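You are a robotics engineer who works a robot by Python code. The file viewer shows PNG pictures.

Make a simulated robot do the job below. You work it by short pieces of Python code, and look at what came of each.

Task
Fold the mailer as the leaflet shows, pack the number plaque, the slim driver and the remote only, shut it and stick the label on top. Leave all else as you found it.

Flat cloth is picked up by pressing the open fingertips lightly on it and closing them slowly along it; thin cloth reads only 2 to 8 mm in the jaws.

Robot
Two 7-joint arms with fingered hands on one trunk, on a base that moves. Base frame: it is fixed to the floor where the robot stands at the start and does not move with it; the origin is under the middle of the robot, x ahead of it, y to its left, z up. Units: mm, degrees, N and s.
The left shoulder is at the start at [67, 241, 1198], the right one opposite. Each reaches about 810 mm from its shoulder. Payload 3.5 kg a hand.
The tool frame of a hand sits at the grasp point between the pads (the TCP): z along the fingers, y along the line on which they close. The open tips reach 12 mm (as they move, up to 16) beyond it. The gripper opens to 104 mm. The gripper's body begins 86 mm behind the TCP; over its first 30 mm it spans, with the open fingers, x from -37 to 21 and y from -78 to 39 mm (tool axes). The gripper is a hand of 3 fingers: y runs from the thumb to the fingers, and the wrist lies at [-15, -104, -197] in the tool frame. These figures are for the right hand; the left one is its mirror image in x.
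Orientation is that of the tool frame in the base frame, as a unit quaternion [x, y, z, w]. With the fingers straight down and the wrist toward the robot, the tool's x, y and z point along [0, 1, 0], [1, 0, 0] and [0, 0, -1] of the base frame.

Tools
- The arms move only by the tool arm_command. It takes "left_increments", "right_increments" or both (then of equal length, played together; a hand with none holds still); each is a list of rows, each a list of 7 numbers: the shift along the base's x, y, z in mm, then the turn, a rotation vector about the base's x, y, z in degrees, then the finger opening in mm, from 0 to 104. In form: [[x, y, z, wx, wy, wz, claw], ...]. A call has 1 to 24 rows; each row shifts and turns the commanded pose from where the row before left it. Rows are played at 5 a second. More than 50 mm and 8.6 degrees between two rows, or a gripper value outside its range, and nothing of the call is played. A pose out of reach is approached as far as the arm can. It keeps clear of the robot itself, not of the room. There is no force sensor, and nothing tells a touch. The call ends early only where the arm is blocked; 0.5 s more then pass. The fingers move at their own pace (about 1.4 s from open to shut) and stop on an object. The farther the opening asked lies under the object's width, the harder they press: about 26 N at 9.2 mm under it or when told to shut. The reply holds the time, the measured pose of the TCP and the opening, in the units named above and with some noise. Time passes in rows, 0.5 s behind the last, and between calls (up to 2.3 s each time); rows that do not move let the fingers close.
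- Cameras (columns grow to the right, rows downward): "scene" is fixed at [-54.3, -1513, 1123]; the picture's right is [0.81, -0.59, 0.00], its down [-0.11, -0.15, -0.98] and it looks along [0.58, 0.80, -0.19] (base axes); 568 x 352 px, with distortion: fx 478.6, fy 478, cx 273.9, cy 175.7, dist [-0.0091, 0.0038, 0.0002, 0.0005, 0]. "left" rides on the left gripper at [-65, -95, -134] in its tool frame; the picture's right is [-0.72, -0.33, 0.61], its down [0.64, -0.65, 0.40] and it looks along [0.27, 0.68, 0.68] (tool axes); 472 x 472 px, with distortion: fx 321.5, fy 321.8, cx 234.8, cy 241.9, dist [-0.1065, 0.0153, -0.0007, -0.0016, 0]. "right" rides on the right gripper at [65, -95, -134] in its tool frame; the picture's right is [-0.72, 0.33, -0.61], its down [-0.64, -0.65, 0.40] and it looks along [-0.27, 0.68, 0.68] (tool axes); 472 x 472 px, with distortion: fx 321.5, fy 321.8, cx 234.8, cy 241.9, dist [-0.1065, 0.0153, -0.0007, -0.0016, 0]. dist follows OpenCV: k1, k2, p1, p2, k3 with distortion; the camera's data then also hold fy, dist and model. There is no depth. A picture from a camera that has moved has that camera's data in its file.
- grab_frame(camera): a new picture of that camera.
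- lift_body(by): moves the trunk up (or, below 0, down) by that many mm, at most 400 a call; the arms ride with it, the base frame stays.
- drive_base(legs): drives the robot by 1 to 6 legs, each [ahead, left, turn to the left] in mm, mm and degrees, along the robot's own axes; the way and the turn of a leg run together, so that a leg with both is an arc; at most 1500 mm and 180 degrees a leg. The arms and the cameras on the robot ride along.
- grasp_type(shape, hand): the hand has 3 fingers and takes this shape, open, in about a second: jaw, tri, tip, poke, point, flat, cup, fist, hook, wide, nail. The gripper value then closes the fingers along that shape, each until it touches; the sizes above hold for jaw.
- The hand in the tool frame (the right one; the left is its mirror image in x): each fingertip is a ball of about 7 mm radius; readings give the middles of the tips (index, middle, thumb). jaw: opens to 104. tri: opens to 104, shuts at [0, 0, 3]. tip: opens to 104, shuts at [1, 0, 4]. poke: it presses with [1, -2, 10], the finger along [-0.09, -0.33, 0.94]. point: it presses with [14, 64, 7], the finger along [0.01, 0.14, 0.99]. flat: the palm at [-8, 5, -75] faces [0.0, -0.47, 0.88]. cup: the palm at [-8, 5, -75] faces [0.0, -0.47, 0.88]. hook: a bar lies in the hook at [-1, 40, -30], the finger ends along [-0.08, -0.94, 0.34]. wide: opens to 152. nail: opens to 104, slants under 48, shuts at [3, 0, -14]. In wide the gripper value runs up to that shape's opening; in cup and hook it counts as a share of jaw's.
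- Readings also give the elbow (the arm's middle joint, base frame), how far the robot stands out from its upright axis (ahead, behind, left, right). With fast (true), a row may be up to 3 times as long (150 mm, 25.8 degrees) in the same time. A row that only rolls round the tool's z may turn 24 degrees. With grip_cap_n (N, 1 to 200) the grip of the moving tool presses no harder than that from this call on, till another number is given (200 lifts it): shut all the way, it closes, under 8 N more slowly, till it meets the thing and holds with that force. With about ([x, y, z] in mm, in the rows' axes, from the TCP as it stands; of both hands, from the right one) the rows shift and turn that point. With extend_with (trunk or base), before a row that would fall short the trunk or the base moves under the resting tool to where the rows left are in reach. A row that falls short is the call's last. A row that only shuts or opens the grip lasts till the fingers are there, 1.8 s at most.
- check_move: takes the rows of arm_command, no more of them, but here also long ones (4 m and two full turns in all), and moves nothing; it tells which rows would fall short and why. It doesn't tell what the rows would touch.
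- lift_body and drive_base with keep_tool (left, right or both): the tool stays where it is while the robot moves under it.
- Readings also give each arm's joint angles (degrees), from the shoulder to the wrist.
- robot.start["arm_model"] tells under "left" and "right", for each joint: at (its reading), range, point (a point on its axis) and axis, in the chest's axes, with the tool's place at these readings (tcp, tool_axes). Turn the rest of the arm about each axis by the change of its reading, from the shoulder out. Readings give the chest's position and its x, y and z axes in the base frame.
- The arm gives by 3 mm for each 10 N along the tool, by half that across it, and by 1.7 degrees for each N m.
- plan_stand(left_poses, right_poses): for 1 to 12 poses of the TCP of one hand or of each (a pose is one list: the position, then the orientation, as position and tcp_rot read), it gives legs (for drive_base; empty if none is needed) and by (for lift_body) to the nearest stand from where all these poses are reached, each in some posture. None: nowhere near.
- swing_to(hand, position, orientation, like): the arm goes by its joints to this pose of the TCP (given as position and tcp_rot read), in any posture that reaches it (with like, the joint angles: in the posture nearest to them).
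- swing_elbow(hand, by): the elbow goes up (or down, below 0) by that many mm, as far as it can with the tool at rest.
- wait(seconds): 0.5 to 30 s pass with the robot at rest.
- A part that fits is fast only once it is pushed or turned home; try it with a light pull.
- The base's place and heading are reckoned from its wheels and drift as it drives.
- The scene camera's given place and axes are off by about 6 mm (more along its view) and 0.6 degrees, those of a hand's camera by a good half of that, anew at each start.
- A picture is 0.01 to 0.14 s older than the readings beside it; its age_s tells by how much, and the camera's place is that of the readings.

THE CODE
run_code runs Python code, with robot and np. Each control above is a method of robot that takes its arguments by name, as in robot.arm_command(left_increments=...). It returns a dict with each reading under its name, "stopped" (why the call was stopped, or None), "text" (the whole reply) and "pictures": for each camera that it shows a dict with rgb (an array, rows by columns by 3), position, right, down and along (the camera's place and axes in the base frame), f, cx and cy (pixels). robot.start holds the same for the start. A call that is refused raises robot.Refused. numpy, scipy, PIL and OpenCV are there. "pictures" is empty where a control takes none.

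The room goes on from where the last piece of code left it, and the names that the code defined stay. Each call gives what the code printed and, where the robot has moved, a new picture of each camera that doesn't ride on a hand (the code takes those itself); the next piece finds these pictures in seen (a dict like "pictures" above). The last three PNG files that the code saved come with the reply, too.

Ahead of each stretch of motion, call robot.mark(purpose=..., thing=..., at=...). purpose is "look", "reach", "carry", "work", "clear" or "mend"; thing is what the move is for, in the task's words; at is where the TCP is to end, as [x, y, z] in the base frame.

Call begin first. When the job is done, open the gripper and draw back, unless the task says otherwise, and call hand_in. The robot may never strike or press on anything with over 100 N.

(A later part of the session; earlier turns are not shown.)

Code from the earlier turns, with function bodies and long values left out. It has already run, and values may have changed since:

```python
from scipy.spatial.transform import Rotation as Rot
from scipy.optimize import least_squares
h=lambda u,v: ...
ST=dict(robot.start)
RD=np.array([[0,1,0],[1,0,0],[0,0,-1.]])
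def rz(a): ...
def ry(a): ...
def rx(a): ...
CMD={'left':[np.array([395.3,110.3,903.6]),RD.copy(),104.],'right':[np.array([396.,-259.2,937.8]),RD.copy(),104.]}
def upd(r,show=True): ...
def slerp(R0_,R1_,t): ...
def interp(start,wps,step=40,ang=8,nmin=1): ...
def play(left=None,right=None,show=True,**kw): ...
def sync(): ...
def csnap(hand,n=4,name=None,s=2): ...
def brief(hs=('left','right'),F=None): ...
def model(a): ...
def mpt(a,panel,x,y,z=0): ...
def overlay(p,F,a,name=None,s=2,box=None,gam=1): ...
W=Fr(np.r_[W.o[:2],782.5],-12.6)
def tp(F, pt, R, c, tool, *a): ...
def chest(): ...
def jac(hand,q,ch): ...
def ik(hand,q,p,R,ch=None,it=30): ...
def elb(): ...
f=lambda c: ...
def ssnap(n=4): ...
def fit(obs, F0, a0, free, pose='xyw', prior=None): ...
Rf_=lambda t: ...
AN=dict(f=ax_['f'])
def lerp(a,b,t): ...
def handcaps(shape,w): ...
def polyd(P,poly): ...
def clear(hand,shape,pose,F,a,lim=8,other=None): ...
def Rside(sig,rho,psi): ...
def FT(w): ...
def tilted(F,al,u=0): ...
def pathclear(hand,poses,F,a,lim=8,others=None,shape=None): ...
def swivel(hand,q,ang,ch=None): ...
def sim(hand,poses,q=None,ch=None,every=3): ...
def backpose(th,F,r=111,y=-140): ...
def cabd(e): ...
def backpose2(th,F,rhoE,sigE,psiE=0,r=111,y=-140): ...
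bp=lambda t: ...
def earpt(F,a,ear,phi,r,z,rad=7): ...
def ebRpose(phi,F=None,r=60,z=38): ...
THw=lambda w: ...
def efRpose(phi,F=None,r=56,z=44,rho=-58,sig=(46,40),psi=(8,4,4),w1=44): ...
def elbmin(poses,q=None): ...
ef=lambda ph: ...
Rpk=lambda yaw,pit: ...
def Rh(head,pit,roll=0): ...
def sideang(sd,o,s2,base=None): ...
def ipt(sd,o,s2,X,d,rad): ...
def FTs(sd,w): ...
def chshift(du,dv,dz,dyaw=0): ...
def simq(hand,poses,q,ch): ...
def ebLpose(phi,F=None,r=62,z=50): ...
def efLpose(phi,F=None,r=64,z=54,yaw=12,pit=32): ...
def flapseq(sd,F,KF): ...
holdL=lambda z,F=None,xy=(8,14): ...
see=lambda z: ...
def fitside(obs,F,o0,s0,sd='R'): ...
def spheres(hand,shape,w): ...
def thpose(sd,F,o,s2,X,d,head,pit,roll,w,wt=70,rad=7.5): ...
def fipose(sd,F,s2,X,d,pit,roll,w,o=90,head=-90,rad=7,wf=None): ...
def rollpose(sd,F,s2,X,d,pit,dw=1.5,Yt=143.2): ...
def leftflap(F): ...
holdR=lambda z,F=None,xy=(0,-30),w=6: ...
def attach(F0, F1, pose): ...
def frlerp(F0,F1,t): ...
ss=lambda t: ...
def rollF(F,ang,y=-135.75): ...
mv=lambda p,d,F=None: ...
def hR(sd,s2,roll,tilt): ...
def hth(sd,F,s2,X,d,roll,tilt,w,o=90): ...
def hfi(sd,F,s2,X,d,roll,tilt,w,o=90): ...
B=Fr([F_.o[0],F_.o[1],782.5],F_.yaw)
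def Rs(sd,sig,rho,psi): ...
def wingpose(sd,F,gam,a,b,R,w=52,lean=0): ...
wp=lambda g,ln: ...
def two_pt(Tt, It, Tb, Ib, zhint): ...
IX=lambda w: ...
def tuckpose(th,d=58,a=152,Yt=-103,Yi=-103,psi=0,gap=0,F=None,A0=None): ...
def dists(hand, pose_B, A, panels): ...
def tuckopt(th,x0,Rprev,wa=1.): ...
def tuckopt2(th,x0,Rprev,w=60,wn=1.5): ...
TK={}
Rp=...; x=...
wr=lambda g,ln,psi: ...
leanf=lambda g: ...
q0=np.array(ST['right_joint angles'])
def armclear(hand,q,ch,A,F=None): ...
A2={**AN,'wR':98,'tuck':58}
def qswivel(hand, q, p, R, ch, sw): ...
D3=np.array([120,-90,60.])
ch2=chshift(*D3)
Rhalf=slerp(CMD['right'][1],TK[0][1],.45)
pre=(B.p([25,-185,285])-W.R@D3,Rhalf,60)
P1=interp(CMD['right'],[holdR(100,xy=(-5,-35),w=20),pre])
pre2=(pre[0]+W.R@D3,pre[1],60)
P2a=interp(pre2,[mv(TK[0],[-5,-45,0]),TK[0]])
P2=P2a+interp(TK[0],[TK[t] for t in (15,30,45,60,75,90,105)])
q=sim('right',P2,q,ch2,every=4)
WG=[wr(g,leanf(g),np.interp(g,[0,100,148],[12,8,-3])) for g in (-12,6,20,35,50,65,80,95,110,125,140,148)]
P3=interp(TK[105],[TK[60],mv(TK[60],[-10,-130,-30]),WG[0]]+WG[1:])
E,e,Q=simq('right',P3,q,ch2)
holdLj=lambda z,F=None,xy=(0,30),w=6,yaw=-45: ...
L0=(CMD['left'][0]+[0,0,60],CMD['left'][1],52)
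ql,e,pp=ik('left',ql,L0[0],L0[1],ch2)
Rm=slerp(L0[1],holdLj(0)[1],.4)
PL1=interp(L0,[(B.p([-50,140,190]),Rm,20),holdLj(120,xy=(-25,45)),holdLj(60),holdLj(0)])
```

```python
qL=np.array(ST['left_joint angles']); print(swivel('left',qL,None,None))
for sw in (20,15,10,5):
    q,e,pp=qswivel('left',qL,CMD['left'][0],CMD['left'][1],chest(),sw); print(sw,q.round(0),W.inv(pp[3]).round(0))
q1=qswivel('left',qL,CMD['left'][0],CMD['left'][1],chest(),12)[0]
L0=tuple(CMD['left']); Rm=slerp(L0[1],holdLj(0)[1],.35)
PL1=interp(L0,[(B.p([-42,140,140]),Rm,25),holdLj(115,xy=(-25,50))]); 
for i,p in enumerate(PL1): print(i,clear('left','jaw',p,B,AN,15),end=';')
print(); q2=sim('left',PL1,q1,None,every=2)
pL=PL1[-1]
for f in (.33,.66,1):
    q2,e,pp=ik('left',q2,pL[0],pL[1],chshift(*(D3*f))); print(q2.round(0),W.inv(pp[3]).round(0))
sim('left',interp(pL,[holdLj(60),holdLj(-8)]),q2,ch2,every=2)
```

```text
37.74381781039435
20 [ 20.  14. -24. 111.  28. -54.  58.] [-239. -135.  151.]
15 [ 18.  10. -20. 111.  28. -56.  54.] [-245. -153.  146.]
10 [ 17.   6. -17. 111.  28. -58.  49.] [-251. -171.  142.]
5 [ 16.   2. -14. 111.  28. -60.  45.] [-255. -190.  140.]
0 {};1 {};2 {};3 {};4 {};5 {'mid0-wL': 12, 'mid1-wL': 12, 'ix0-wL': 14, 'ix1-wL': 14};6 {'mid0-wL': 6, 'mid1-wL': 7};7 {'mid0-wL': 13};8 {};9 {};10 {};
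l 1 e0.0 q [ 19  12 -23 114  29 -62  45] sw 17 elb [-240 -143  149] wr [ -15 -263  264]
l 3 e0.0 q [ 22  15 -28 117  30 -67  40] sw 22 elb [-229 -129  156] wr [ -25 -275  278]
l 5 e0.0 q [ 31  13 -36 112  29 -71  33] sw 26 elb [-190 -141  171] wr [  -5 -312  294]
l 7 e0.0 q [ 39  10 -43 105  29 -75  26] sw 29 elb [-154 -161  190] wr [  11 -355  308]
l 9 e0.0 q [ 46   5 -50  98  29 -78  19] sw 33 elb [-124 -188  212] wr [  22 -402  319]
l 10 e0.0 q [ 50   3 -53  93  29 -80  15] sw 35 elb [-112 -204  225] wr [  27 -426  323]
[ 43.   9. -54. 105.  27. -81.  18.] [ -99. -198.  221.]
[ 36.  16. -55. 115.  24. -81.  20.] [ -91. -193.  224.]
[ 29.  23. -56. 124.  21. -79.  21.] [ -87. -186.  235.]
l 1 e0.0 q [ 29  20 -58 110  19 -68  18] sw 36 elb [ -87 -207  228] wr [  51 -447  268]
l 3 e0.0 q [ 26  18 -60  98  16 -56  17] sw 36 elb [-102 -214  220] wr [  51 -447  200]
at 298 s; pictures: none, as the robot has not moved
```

```python
robot.mark(purpose='reach',thing='mailer (left hand takes over holding the base)',at=list(holdLj(115,xy=(-25,50))[0]))
r=robot.swing_elbow(hand='left',by=-32); upd(r,False); elb(); brief(F=B)
L0=tuple(CMD['left']); Rm=slerp(L0[1],holdLj(0)[1],.35)
PL1=interp(L0,[(B.p([-52,142,140]),Rm,25),holdLj(115,xy=(-30,50))])
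pre=(B.p([25,-190,255])-W.R@D3,Rhalf,60)
PR1=interp(CMD['right'],[holdR(100,xy=(-5,-35),w=20),pre])
print(len(PL1),len(PR1)); pathclear('left',PL1,B,AN,10,PR1); pathclear('right',PR1,B,AN,10,PL1)
```

```text
elbows W [-234.8 -124.   154.8] [-192.1 -796.4  190.8]
left cmd [  8.9 153.6 149.3] err [ 0.1 -0.8  0.5] w 52.1 tips [[43.4, 152.5, 152.9], [41.3, 162.9, 138.8], [-25.1, 145.1, 148.5]] tool [[-6.2, 33.8, 3.4], [11.5, 33.5, 2.8], [0.1, -34.9, 2.1]]
right cmd [  5.6 -22.4   3. ] err [ 2.6 -0.6 10.2] w 5.3 tips [[12.1, -12.1, 9.6], [23.5, -24.3, 9.6], [0.4, -30.5, 10.1]] tool [[5.4, 10.2, 3.6], [-11.2, 10.4, 3.6], [-0.2, -10.8, 3.1]]
11 13
at 299 s; pictures: scene
```

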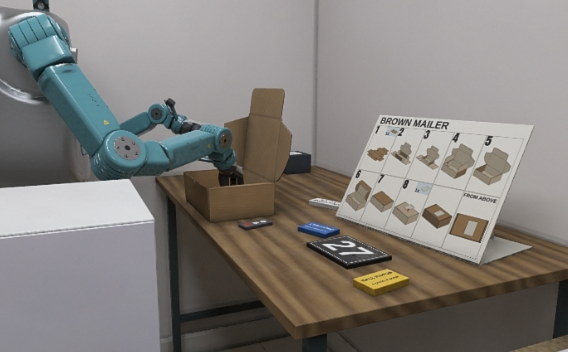

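```python
r=play(left=PL1,right=PR1); elb(); brief(F=B); print(ST['left_joint angles'],ST['right_joint angles'],ST['chest position'])
```

```text
t 302.9 stopped None base [145.3, -114.6, -12.5] chest [185.7, -125.7, 1216.6]
  left [ 591.2 -295.4  908.6] err [-0.6  0.1  0.1] rot err [0.1 0.1 0. ] w 7.8 elbow [484.8, 60.7, 1021.7] q [54.0, 5.9, -59.1, 94.6, 32.6, -77.1, 21.0]
  right [ 494.8 -429.6  977.3] err [ 1.4 -1.9 -0.2] rot err [-0.1  0.1 -0. ] w 58.5 elbow [252.7, -609.4, 1068.4] q [45.9, 48.2, -27.8, 106.5, 81.2, -103.3, 63.1]
elbows W [ -98.  -187.3  239.2] [-178.4 -891.9  285.9]
left cmd [-30.  50. 126.] err [-0.6 -0.   0.1] w 7.8 tips [[-27.8, 38.5, 122.0], [-15.8, 51.1, 122.3], [-37.9, 58.0, 123.2]] tool [[-6.2, 10.1, 4.1], [11.2, 9.7, 3.8], [0.5, -10.8, 2.9]]
right cmd [ -95.8 -101.1  195. ] err [ 1.8 -1.5 -0.2] w 58.5 tips [[-66.4, -97.7, 168.1], [-74.6, -112.6, 163.3], [-123.3, -98.7, 219.1]] tool [[6.2, 38.0, 3.9], [-11.4, 36.3, 4.4], [0.0, -38.2, 3.0]]
[54.0, 5.9, -59.1, 94.6, 32.6, -77.1, 21.0] [45.9, 48.2, -27.8, 106.5, 81.2, -103.3, 63.1] [185.7, -125.7, 1216.6]
at 303 s; pictures: scene
```

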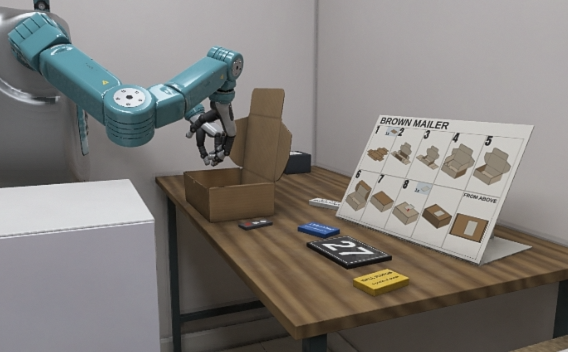

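```python
robot.mark(purpose='reach',thing='mailer tuck flap',at=list(B.p([25,-190,255])))
r=robot.lift_body(by=60,keep_tool='left'); upd(r,True); elb()
if not r['stopped']:
    r=robot.drive_base(legs=[[120,-90,0]],keep_tool='left'); upd(r,True); elb(); print(r['text'][:300])
sync(); brief(F=B); print(W.inv(list(ST['robot x, y, heading'][:2])+[0]))
ps=ssnap(4); pl=csnap('left',4); pr=csnap('right',4)
overlay(ps,B,AN,'s.png',6,(170,75,310,230)); overlay(pl,B,AN,'l.png',2); overlay(pr,B,AN,'r.png',2);
```

```text
t 304.6 stopped None base [145.3, -114.6, -12.5] chest [171.3, -122.7, 1275.2]
  left [ 591.  -295.4  908.7] err [-0.8  0.1  0.2] rot err [0.1 0.1 0. ] w 7.8 elbow [457.7, 60.7, 1063.5] q [48.7, 5.5, -61.4, 85.4, 30.8, -67.0, 17.7]
  right [ 494.5 -429.3 1038.3] err [ 1.1 -1.6 60.8] rot err [-0.1  0.1 -0. ] w 58.5 elbow [252.4, -603.5, 1129.5] q [46.6, 47.2, -30.1, 103.0, 81.1, -103.0, 61.7]
elbows W [-124.5 -193.2  281. ] [-180.  -886.2  347. ]
t 308.3 stopped None base [243.1, -229.2, -12.2] chest [269.7, -237.3, 1278.0]
  left [ 592.6 -295.2  906.8] err [ 0.8  0.3 -1.7] rot err [-0.1  0.3  0.1] w 7.8 elbow [514.6, 68.9, 1036.8] q [34.1, 26.6, -62.4, 121.8, 24.1, -75.0, 27.2]
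  right [ 593.3 -543.4 1038.1] err [  99.9 -115.7   60.6] rot err [-0.2  0.1  0.2] w 58.5 elbow [348.9, -716.8, 1133.7] q [46.2, 47.2, -30.2, 102.9, 80.8, -102.7, 61.5]
elbows W [ -70.8 -172.8  254.3] [ -61.1 -975.7  351.2]
t: 308.3
left_position: [592.6, -295.2, 906.8]
left_tcp_rot: [0.961, 0.275, -0.003, 0.0]
left_gripper_width: 7.8
left_shape: jaw
left_fingertips: [[-6.2, 10.1, 4.1], [11.2, 9.7, 3.8], [0.5, -10.8, 2.9]]
left_joint angles: [34.1, 26.6, -62.4, 121.8, 24.1, -75.0, 27.2]
left_elbow: [514.6, 68.9, 1036.8
left cmd [-29.2  50.5 124.3] err [0. 0. 0.] w 7.8 tips [[-26.5, 39.0, 120.2], [-14.5, 51.6, 120.4], [-36.6, 58.5, 121.4]] tool [[-6.2, 10.1, 4.1], [11.2, 9.7, 3.8], [0.5, -10.8, 2.9]]
right cmd [  27.8 -191.1  255.6] err [0. 0. 0.] w 58.5 tips [[55.4, -186.1, 228.9], [47.2, -201.1, 224.1], [-1.6, -187.2, 279.9]] tool [[6.2, 38.0, 3.9], [-11.4, 36.3, 4.4], [0.0, -38.2, 3.0]]
[-270.7 -522.9 -782.5]
at 308 s; pictures: scene, s.png, l.png, r.png
```

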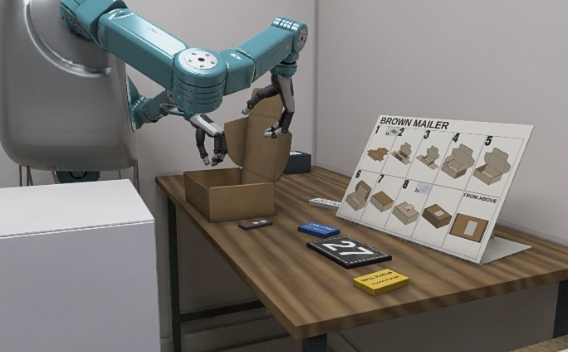

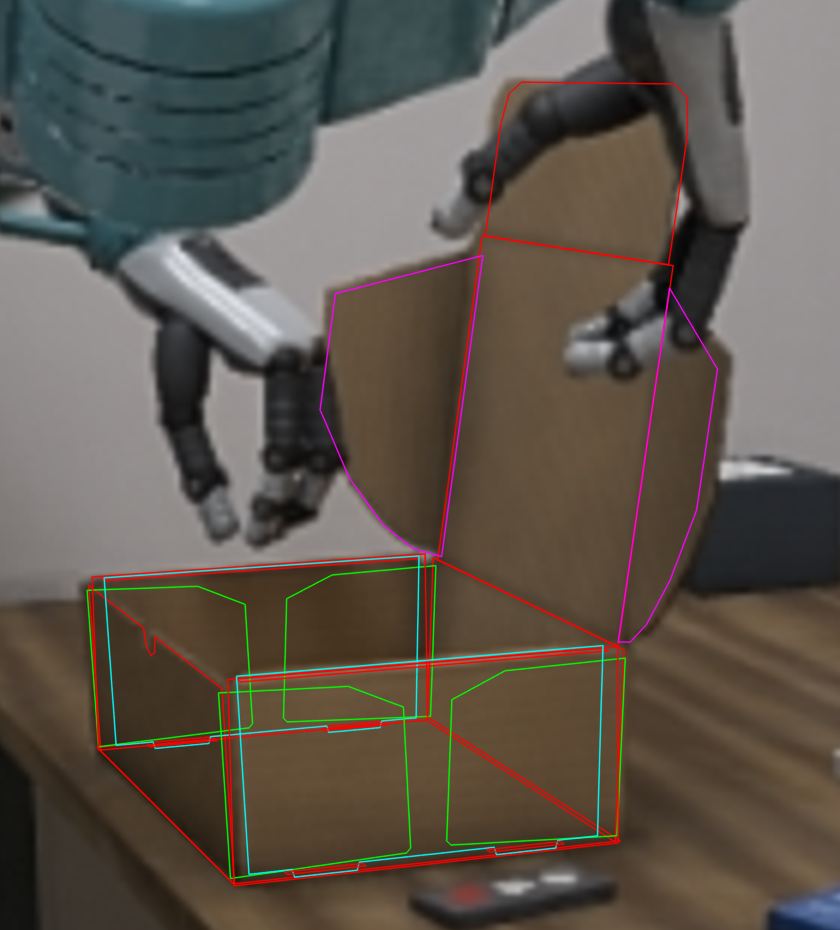

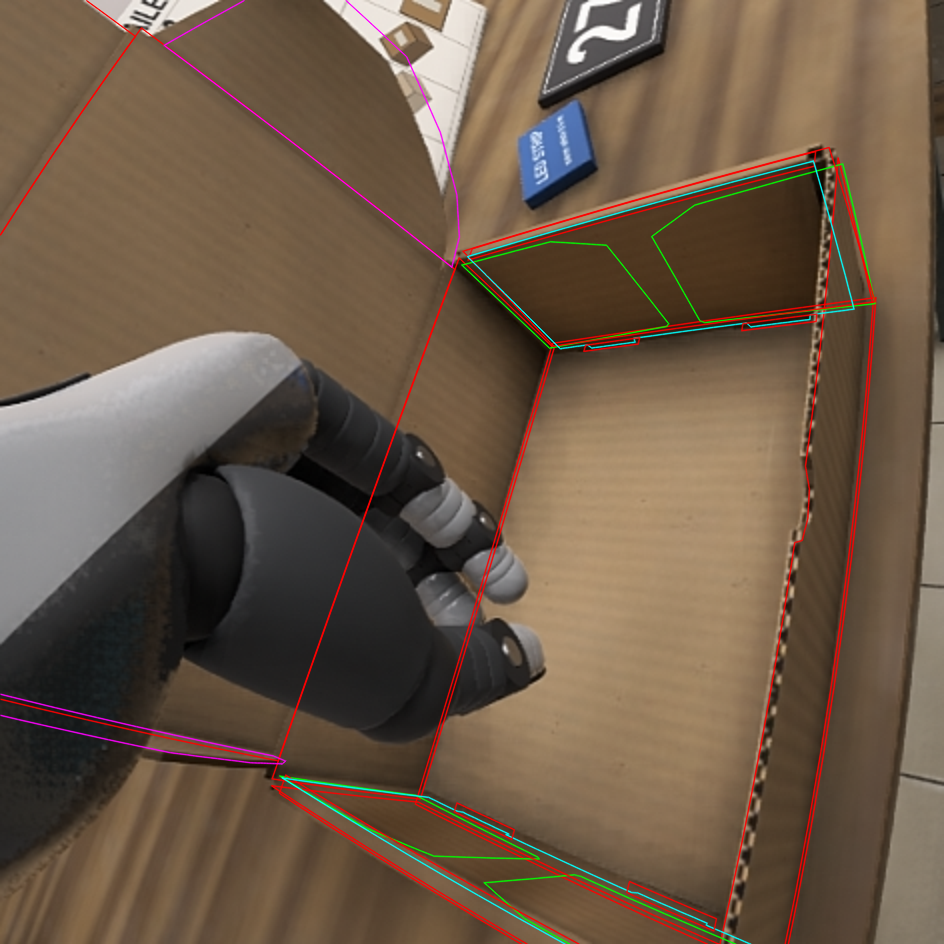

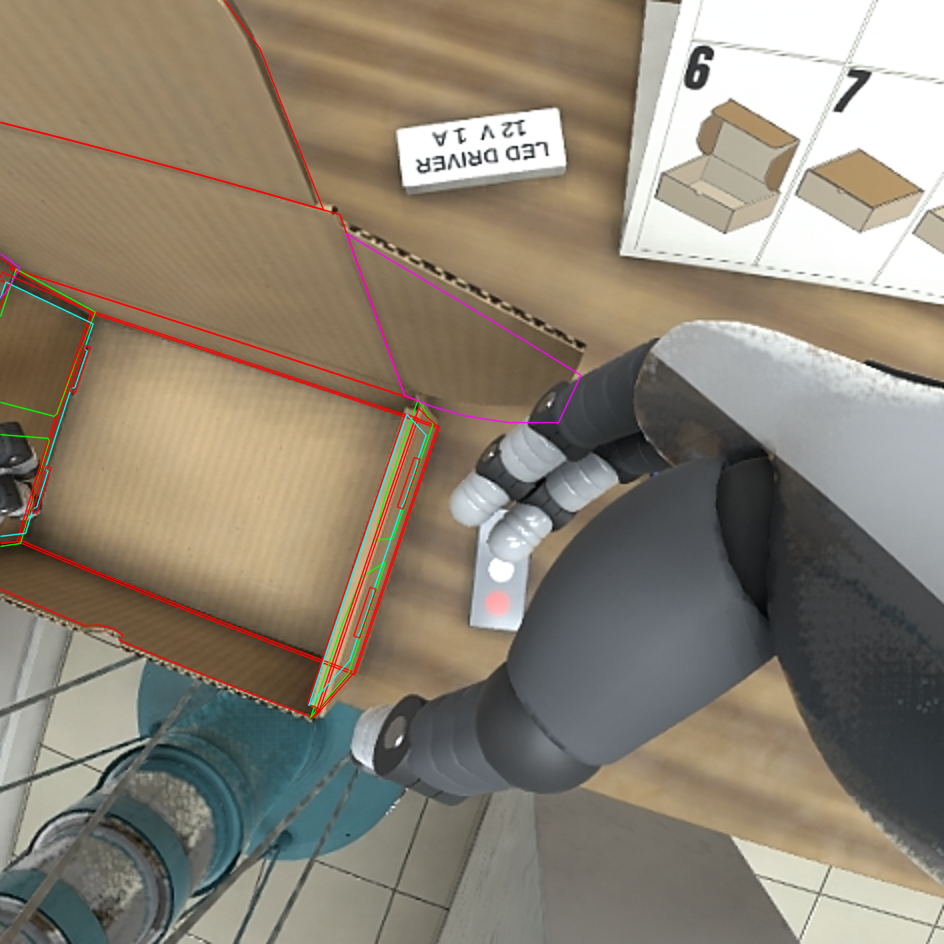

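```python
prA,plA,psA=pr,pl,ps; AN['wR']=-1
CMD['left'][2]=6; CMD['right'][2]=60
rollY=lambda p,a,c=None:((p[0] if c is None else B.p(c)+B.R@ry(a)@B.R.T@(p[0]-B.p(c))),B.R@ry(a)@B.R.T@p[1],p[2])
TKa=rollY(TK[0],8)
PR=interp(CMD['right'],[mv(TKa,[0,-48,0]),TKa+(16,)]); PL=interp(CMD['left'],[holdLj(50,xy=(-5,35)),holdLj(8,xy=(-5,35)),holdLj(-7,xy=(-5,35))+(8,)])
pathclear('right',PR,B,AN,7,PL); pathclear('left',PL,B,AN,10,PR); sim('right',PR,every=3)
print(B.inv(TKa[0]+TKa[1]@THw(60)),B.inv(TKa[0]+TKa[1]@IX(60)))
```

```text
right 13 {'ix2-wR': 6}
  right 14 {'th2-tuck': 4, 'ix2-lid': 6, 'ix2-wR': 7}
  right 15 {'th2-tuck': 4, 'th1-tuck': 5, 'ix2-lid': 6}
  left 3 {'th2-base': 8, 'ix2-base': 9, 'mid2-base': 9}
  left 4 {'th2-base': 1, 'ix2-base': 2, 'mid2-base': 2, 'th2-table': 4}
  left 5 {'th2-base': -6, 'ix2-base': -6, 'mid2-base': -6, 'th2-table': -4, 'ix1-base': 8, 'mid1-base': 8}
r 2 e0.0 q [  51   42  -31   90   85 -109   76] sw 50 elb [ -36 -956  350] wr [ 214 -867  441]
r 5 e0.0 q [  54   38  -31   78   89 -112   92] sw 47 elb [ -18 -938  351] wr [ 245 -880  426]
r 8 e0.0 q [  55   35  -30   69   93 -114  109] sw 44 elb [  -8 -924  351] wr [ 264 -894  408]
r 11 e0.0 q [  55   32  -27   64   98 -112  128] sw 41 elb [  -4 -916  347] wr [ 272 -905  393]
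r 14 e0.0 q [  54   30  -27   66   99 -108  139] sw 39 elb [  -2 -903  338] wr [ 272 -875  388]
r 15 e0.0 q [  53   28  -27   67   99 -107  140] sw 39 elb [   0 -896  335] wr [ 272 -859  388]
[ 142.4 -100.4  310.2] [ 104.7 -103.6  245.2]
at 308 s; pictures: none, as the robot has not moved
```

```python
robot.mark(purpose='reach',thing='mailer tuck flap',at=list(TKa[0]))
r=play(left=PL,right=PR); elb(); brief(F=B)
ps=ssnap(4); pl=csnap('left',4); pr=csnap('right',4)
overlay(ps,B,AN,'s.png',6,(170,60,320,230)); overlay(pl,B,AN,'l.png',2); overlay(pr,B,AN,'r.png',2);
```

```text
t 312.2 stopped None base [243.1, -229.3, -12.2] chest [269.5, -237.4, 1276.4]
  left [ 614.9 -317.2  793. ] err [ 2.2 -1.4  6.5] rot err [-0.4 -0.1 -0.1] w 4.6 elbow [491.9, 48.2, 1016.6] q [29.6, 21.3, -66.2, 98.1, 18.2, -54.2, 22.3]
  right [ 700.6 -480.3 1060.3] err [-2.7  0.4 -1.4] rot err [ 0.1 -0.  -0.1] w 58.5 elbow [419.2, -681.9, 1144.9] q [59.3, 35.7, -44.7, 68.0, 112.5, -97.4, 137.9]
elbows W [ -88.4 -197.9  234.1] [  -0.1 -926.3  362.4]
left cmd [-5. 35.  4.] err [ 2.5 -0.9  6.5] w 4.6 tips [[-2.8, 25.3, 8.0], [10.5, 36.6, 7.7], [-6.6, 38.5, 8.2]] tool [[-6.4, 6.0, 2.6], [11.0, 7.4, 2.8], [0.2, -6.0, 2.3]]
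right cmd [ 120.7 -105.1  279.2] err [-2.7 -0.2 -1.4] w 58.5 tips [[101.6, -103.4, 242.8], [88.1, -101.6, 254.1], [139.8, -100.7, 309.0]] tool [[6.2, 38.0, 3.9], [-11.4, 36.3, 4.4], [0.0, -38.2, 3.0]]
at 312 s; pictures: scene, s.png, l.png, r.png
```

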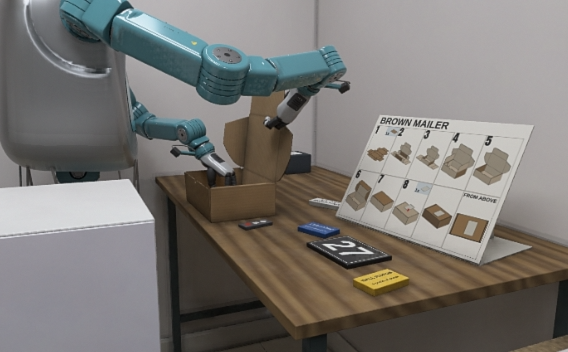

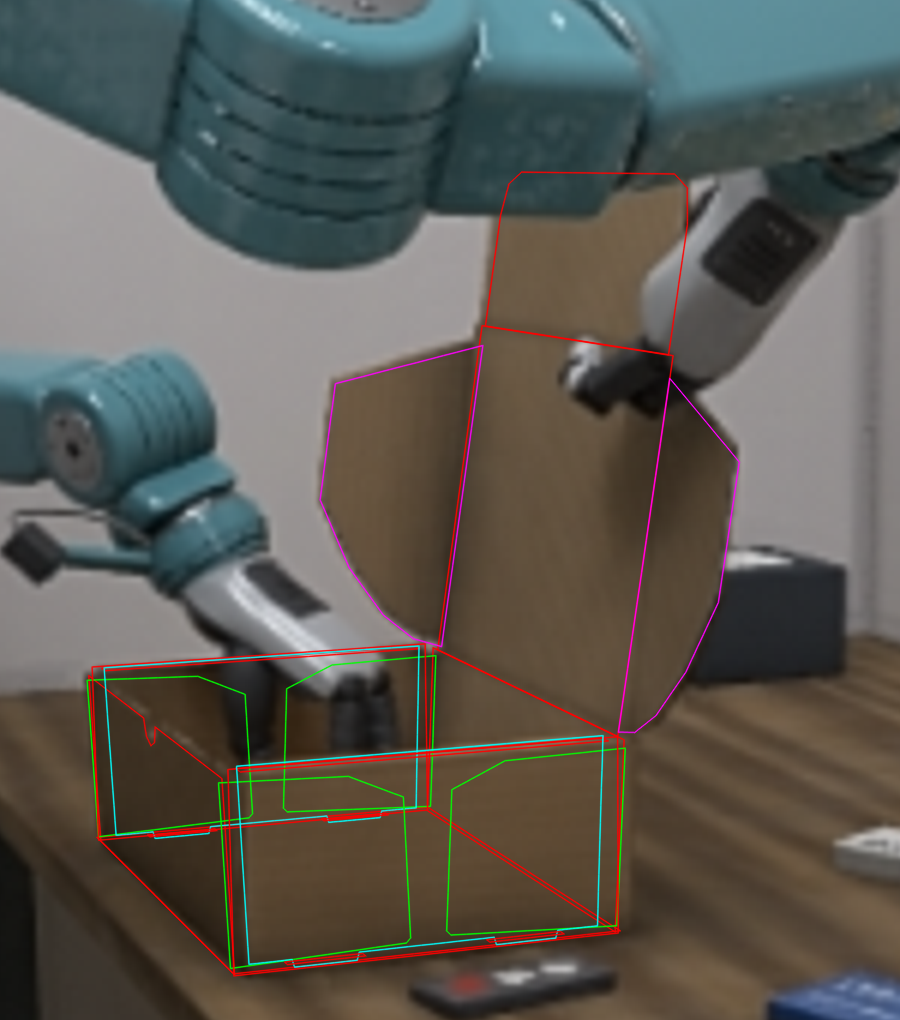

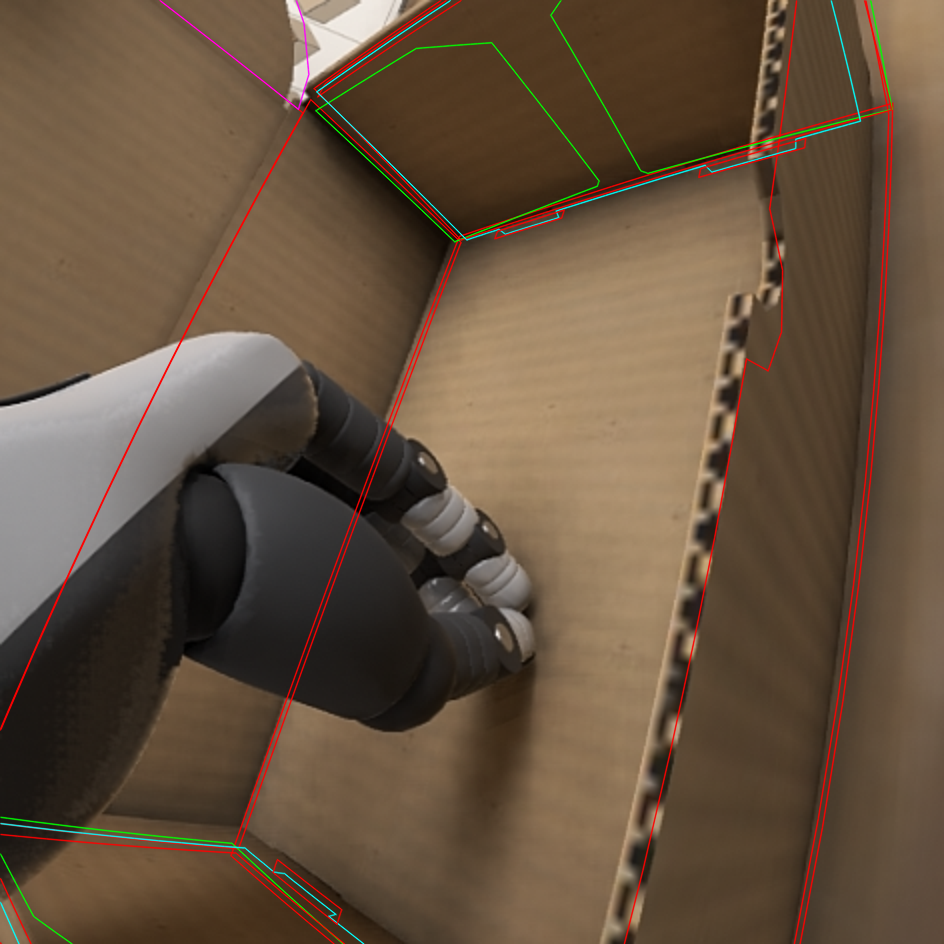

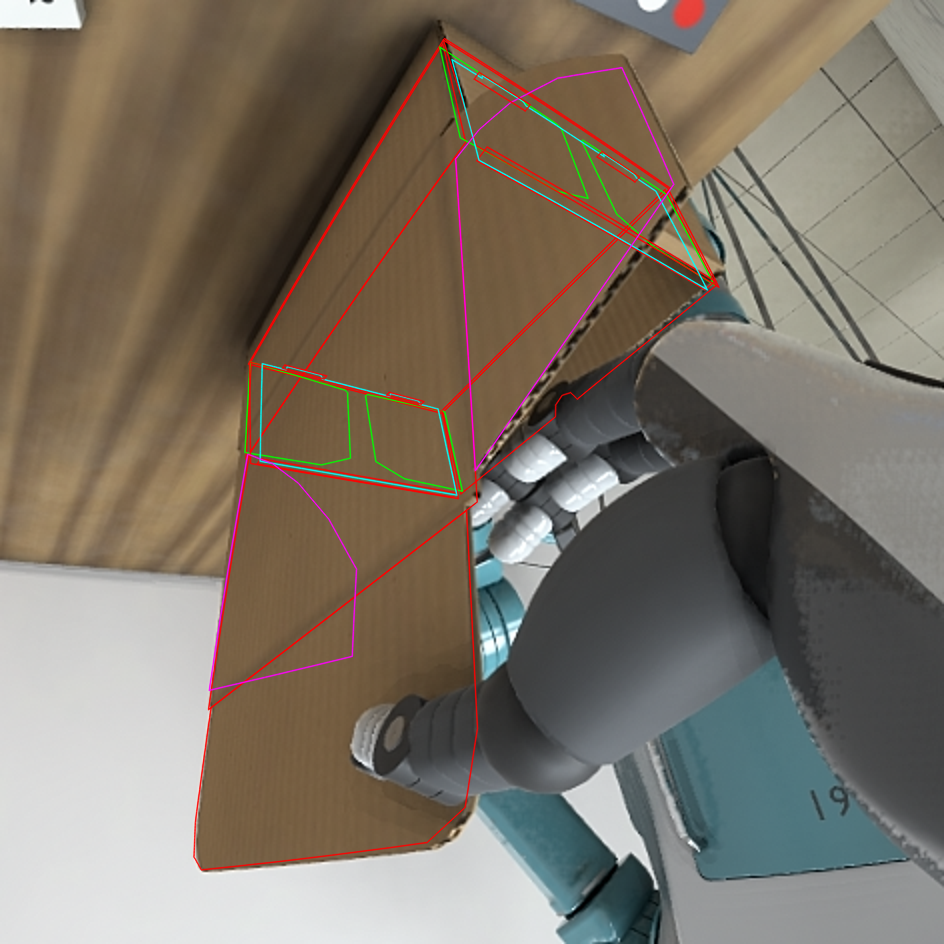

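```python
robot.mark(purpose='work',thing='mailer tuck flap',at=list(TK[90][0]))
PR=interp(CMD['right'],[TK[t] for t in (0,15,30,45,60,75,90)],step=20,ang=7)
r=play(right=PR); elb(); brief(F=B)
ps=ssnap(4); pr=csnap('right',4)
overlay(ps,B,{**AN,'tuck':90},'s.png',6,(170,60,320,230)); overlay(pr,B,{**AN,'tuck':90},'r.png',2);
```

```text
t 315.0 stopped None base [243.1, -229.3, -12.2] chest [269.0, -237.3, 1276.5]
  left [ 614.8 -317.5  793. ] err [ 2.1 -1.7  6.5] rot err [-0.4 -0.3 -0.1] w 5.3 elbow [491.9, 48.2, 1016.6] q [29.6, 21.2, -66.3, 98.1, 18.0, -54.2, 22.3]
  right [ 660.5 -469.9 1023.3] err [-1.8  0.7  3.4] rot err [ 0.2  0.  -0.2] w 58.1 elbow [261.8, -726.4, 1103.9] q [21.5, 55.2, -33.8, 112.4, 88.9, -38.1, 110.9]
elbows W [ -88.4 -197.9  234.1] [ -144.  -1004.    321.4]
left cmd [-5. 35.  4.] err [ 2.4 -1.2  6.5] w 5.3 tips [[-2.8, 25.0, 7.9], [10.5, 36.3, 7.8], [-7.8, 38.8, 8.4]] tool [[-6.4, 6.0, 2.6], [11.0, 7.4, 2.8], [-0.2, -7.2, 2.0]]
right cmd [  78.4 -104.5  237.4] err [-1.9  0.3  3.4] w 58.1 tips [[99.7, -102.5, 210.9], [83.0, -98.3, 203.5], [60.7, -100.4, 275.5]] tool [[7.3, 36.9, 4.2], [-11.4, 36.3, 4.4], [0.0, -38.2, 3.0]]
at 315 s; pictures: scene, s.png, r.png
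```

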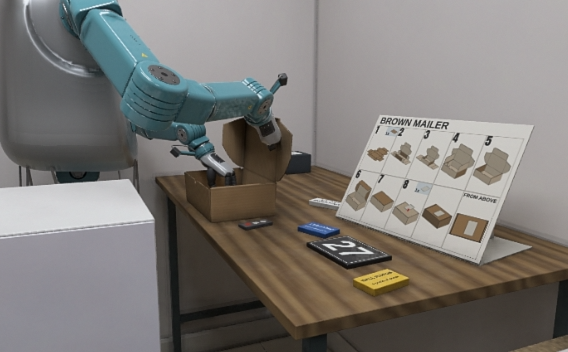

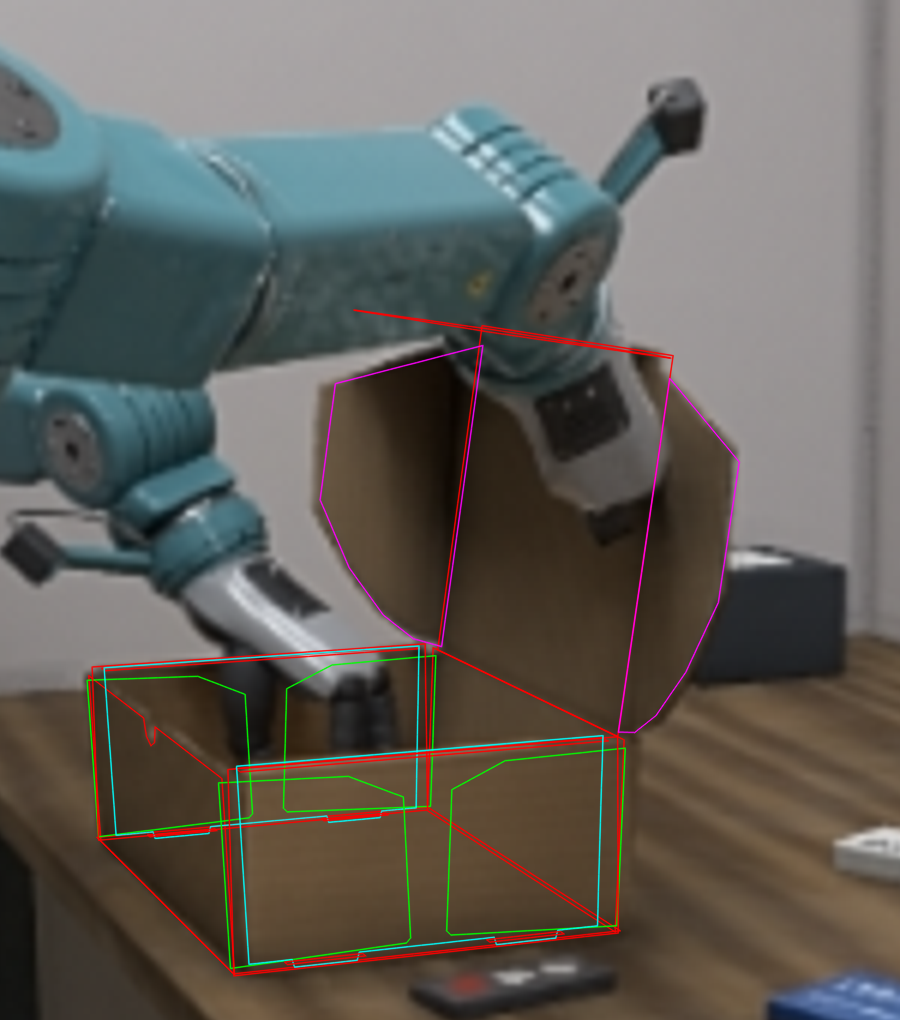

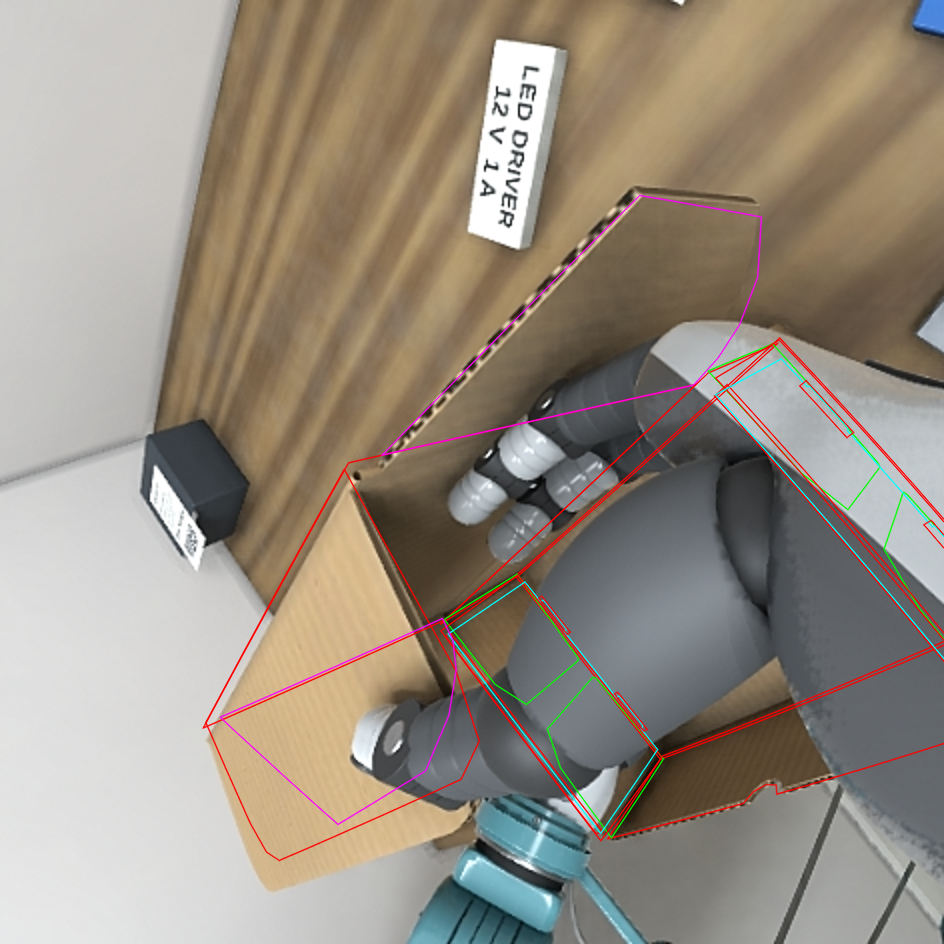

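```python
prB=pr
obs=[(pr,'lid',(346,-124,-2.5),h(351,475)),(pr,'lid',(346,124,-2.5),h(209,738)),
(pr,'tuck',((425,-97,-2.5),(425,97,-2.5)),h(300,884)),(pr,'tuck',((425,-97,-2.5),(425,97,-2.5)),h(440,840)),
(pr,'tuck',((346,119,-2.5),(400,119,-2.5)),h(250,858)),(pr,'tuck',((346,-119,-2.5),(400,-119,-2.5)),h(440,680)),
(pr,'f',(-163,0,0),h(768,783),.7),(pr,'wR',(307,-204,-1),h(637,190))]
Ff,Af=fit(obs,B,{**AN,'tuck':85},['tuck','lid','wR'],pose='xy')
print(B.inv(Ff.o)); overlay(pr,Ff,Af,'r.png',2);
```

```text
W [ 114.  -562.9    0. ] yaw -13.1 pitch 0.0 roll 0.0 {'tuck': 82.6, 'lid': -2.8, 'wR': -5.9} 
 res [ 5.5  3.3 -0.4  0.1 -2.1 -2.2  0.2 -0.7 -0.4 -0.   0.4 -0.5]
[ 0.4 -1.1  0. ]
at 315 s; pictures: r.png
```

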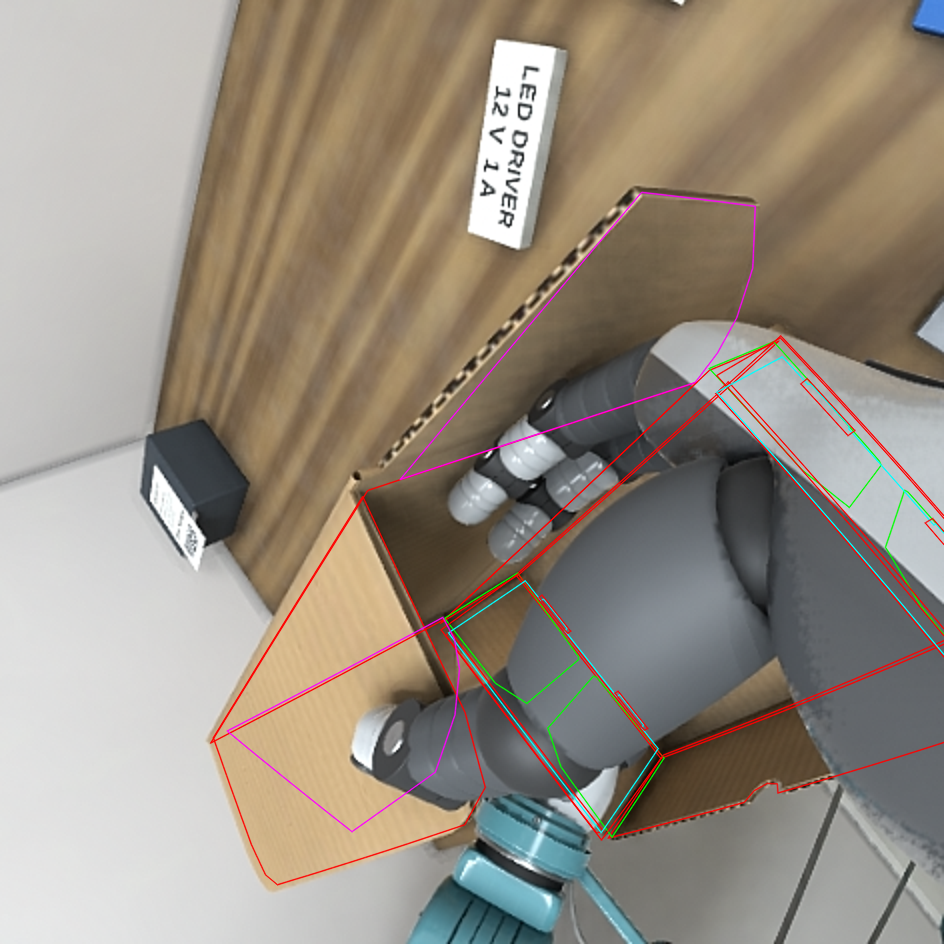

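```python
B_s=B   # scene-camera frame of the box
AN['tuck']=52; AN['wR']=-2
wr=lambda g,ln,psi,w=52:wingpose('R',B,g,58,57,Rs('R',35,0,psi),w,lean=ln)[0]
W0=wr(-12,0,12); W0=(W0[0],W0[1],60)
Rm=slerp(TK[60][1],W0[1],.6)
a1=mv(TK[60],[-4,-32,0]); 
a2=tp(B,[100,-232,190],B.R.T@Rm,60,FT(60)); a3=mv(W0,[3,-42,6])
PA=interp(CMD['right'],[TK[105]],step=20,ang=7)
PBk=interp(TK[105],[TK[75],a1,a2,a3,W0+(22,)])
pathclear('right',PBk[3:],B,AN,8); print(len(PBk)); q=sim('right',PA+PBk,every=3)
```

```text
right 0 {'ix1-wR': 3, 'ix2-wR': 3, 'ix0-wR': 4}
  right 1 {'ix1-wR': 0, 'ix0-wR': 0, 'ix2-wR': 0}
  right 2 {'ix1-wR': -3, 'ix2-wR': -3, 'ix0-wR': 6}
  right 3 {'ix2-wR': -3, 'ix1-wR': -2}
  right 4 {'ix2-wR': 1}
17
r 2 e0.0 q [ 28  55 -35 110  92 -47 113] sw 67 elb [ -127 -1002   329] wr [ 112 -856  338]
r 5 e0.0 q [ 24  61 -29 106 101 -50  93] sw 72 elb [ -145 -1022   351] wr [ 113 -913  344]
r 8 e0.0 q [ 18  61 -23  99 107 -50  59] sw 72 elb [ -161 -1024   346] wr [ 109 -956  322]
r 11 e0.0 q [ 15  57 -18  92 110 -53  27] sw 68 elb [ -164 -1013   327] wr [ 113 -983  296]
r 14 e0.0 q [ 18  48 -17  83 108 -56   0] sw 61 elb [-147 -986  299] wr [ 131 -980  262]
r 17 e0.0 q [ 19  44 -20  85 103 -52  -4] sw 57 elb [-142 -968  282] wr [ 134 -936  245]
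at 315 s; pictures: none, as the robot has not moved
```

```python
a1=mv(TK[60],[-10,-34,0]); a2=tp(B,[80,-226,195],B.R.T@Rm,60,FT(60)); a3=mv(W0,[0,-44,6])
PBk=interp(TK[105],[TK[75],a1,a2,a3,W0+(22,)])
pathclear('right',PBk[2:],B,AN,6)
bad=[i for i,p in enumerate(PBk[3:]) if clear('right','jaw',p,B,AN,1)]
print(bad)
if not bad:
    robot.mark(purpose='work',thing='mailer tuck flap',at=list(TK[105][0]))
    r=play(right=PA,show=False); prC=csnap('right',3); overlay(prC,B,{**AN,'tuck':97,'lid':-3},'r0.png',2)
    robot.mark(purpose='reach',thing='mailer right lid wing',at=list(W0[0]))
    r=play(right=PBk); elb(); brief(F=B)
    ps=ssnap(4); pr=csnap('right',4)
    overlay(ps,B,AN,'s.png',6,(170,60,320,230)); overlay(pr,B,AN,'r.png',2);
```

```text
[]
t 319.8 stopped None base [243.1, -229.3, -12.2] chest [268.0, -236.5, 1278.2]
  left [ 614.9 -317.6  793. ] err [ 2.2 -1.8  6.5] rot err [-0.3 -0.2 -0.1] w 5.4 elbow [491.6, 44.6, 1015.2] q [29.5, 21.1, -66.3, 97.9, 18.0, -54.1, 22.3]
  right [ 654.7 -551.1  926.4] err [-0.6  1.8 -0.4] rot err [ 0.2 -0.1  0.1] w 60.1 elbow [271.4, -692.5, 1065.3] q [18.3, 43.9, -20.2, 84.9, 103.9, -51.5, -4.8]
elbows W [ -87.9 -201.5  232.7] [-142.  -968.9  282.8]
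left cmd [-5. 35.  4.] err [ 2.6 -1.3  6.5] w 5.4 tips [[-2.7, 25.0, 7.9], [10.6, 36.3, 7.7], [-7.7, 38.7, 8.5]] tool [[-6.4, 6.0, 2.6], [11.0, 7.4, 2.8], [-0.2, -7.2, 2.0]]
right cmd [  90.3 -186.2  144.3] err [-1.   1.6 -0.4] w 60.1 tips [[124.8, -169.8, 146.5], [125.4, -179.8, 132.1], [51.4, -190.3, 142.0]] tool [[6.1, 37.8, 4.3], [-11.4, 36.3, 4.4], [-0.1, -38.3, 3.0]]
at 320 s; pictures: scene, r0.png, s.png, r.png
```

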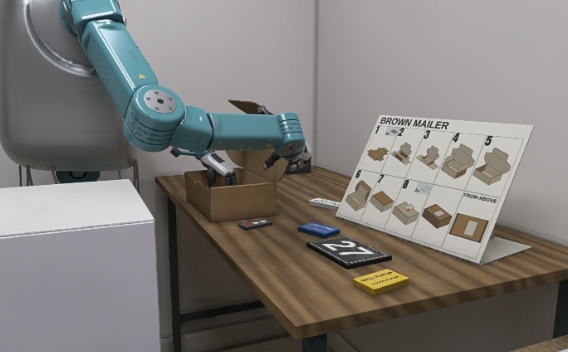

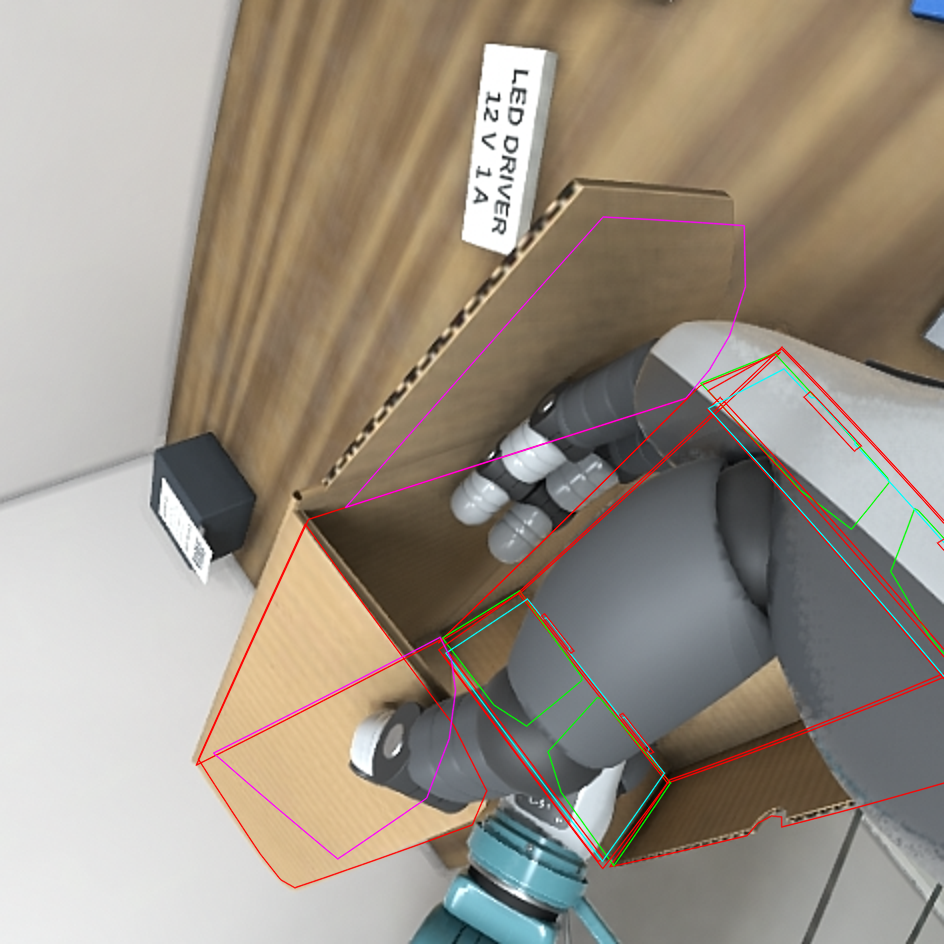

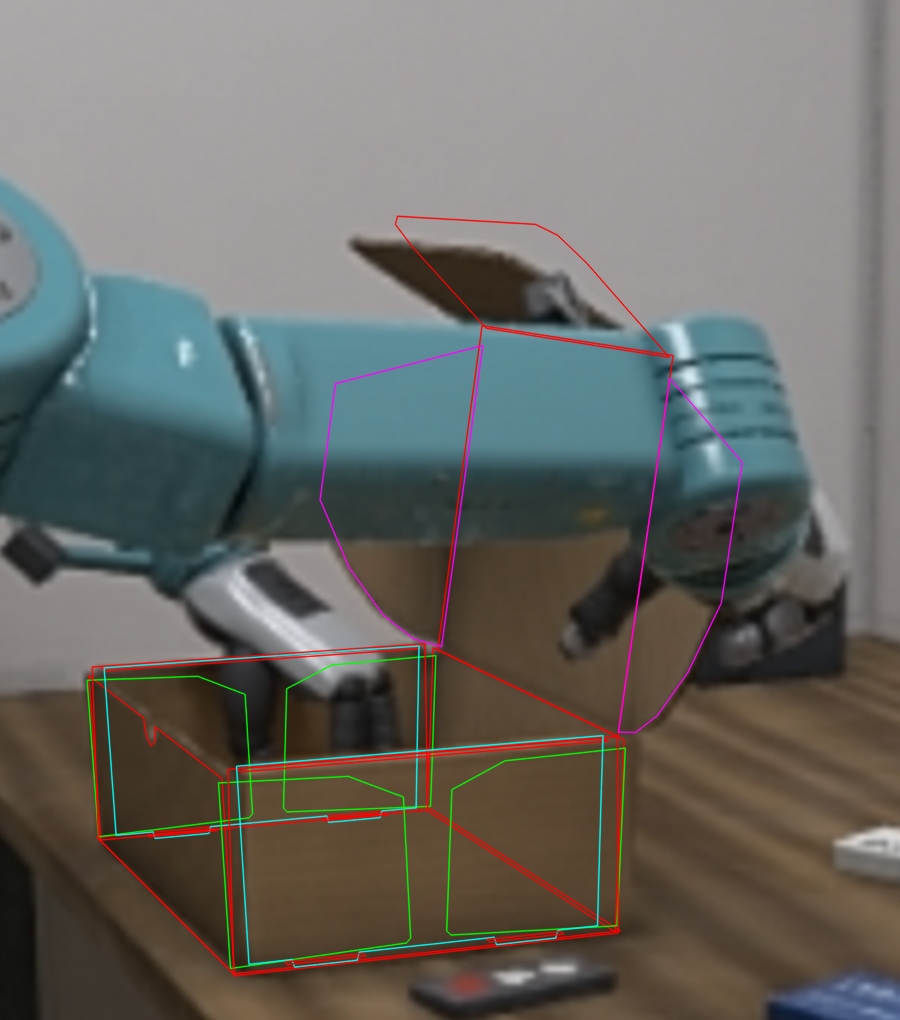

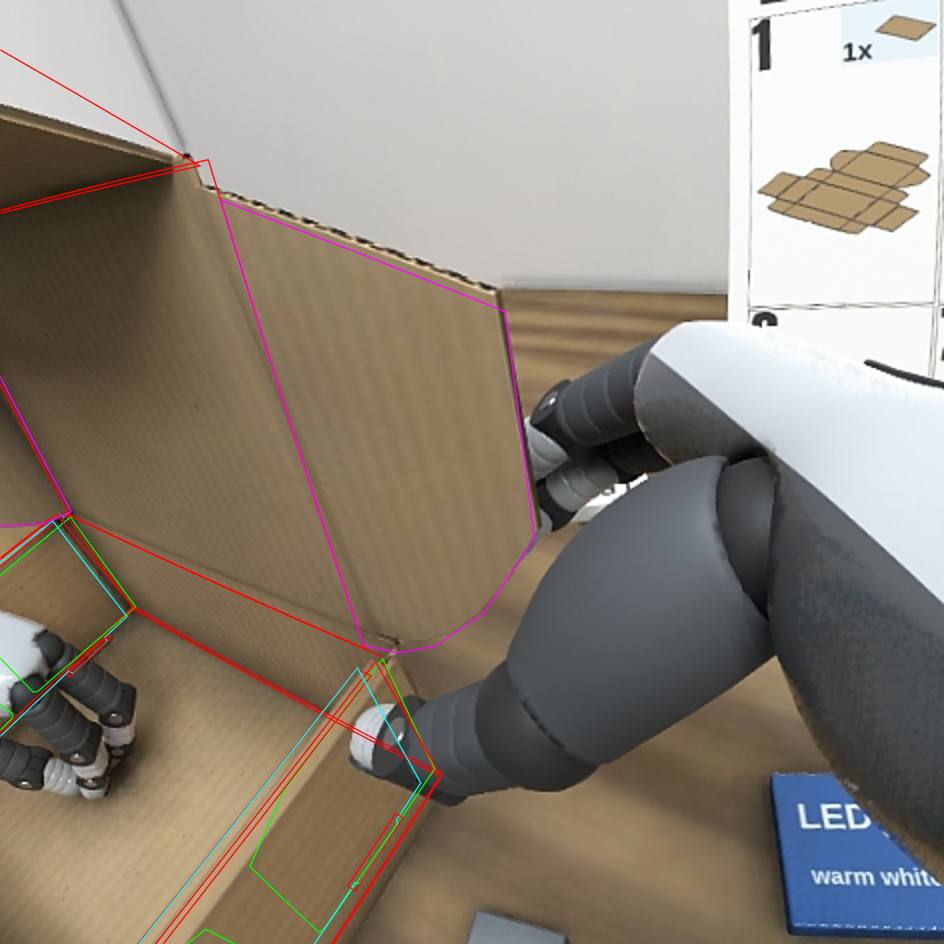

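```python
prD=pr
obs=[(pr,'lid',(346,-124,-1),h(186,156)),(pr,'wR',(307,-204,0),h(498,292)),(pr,'wR',(336,-124,0),h(202,187)),(pr,'b',(176,-131.5,0),h(396,644)),
(pr,'b',((176,-124,0),(176,124,0)),h(200,562)),(pr,'tuck',((346,-119,0),(400,-119,0)),h(10,117)),(pr,'tuck',((346,-119,0),(346,119,0)),h(5,207),.5),
(pr,'base',((87,-126),(87,126)),h(200,643)),(pr,'base',((-87,126),(87,126)),h(100,642))]
Ff,Af=fit(obs,B,{**AN,'tuck':60},['tuck','lid','wR','b'],pose='xy',prior={'b':3})
print(B.inv(Ff.o)); overlay(pr,Ff,Af,'r.png',2); overlay(ps,B,Af,'s.png',6,(170,60,320,230));
```

```text
W [ 117.7 -557.4    0. ] yaw -13.1 pitch 0.0 roll 0.0 {'tuck': 61.0, 'lid': -0.9, 'wR': -7.8, 'b': 85.3} 
 res [ 1.6  2.5  1.3  1.7 -0.5  7.3 -7.4 -2.9 -0.2 -0.   0.6 -1.4  0.2]
[4.  4.4 0. ]
at 320 s; pictures: r.png, s.png
```

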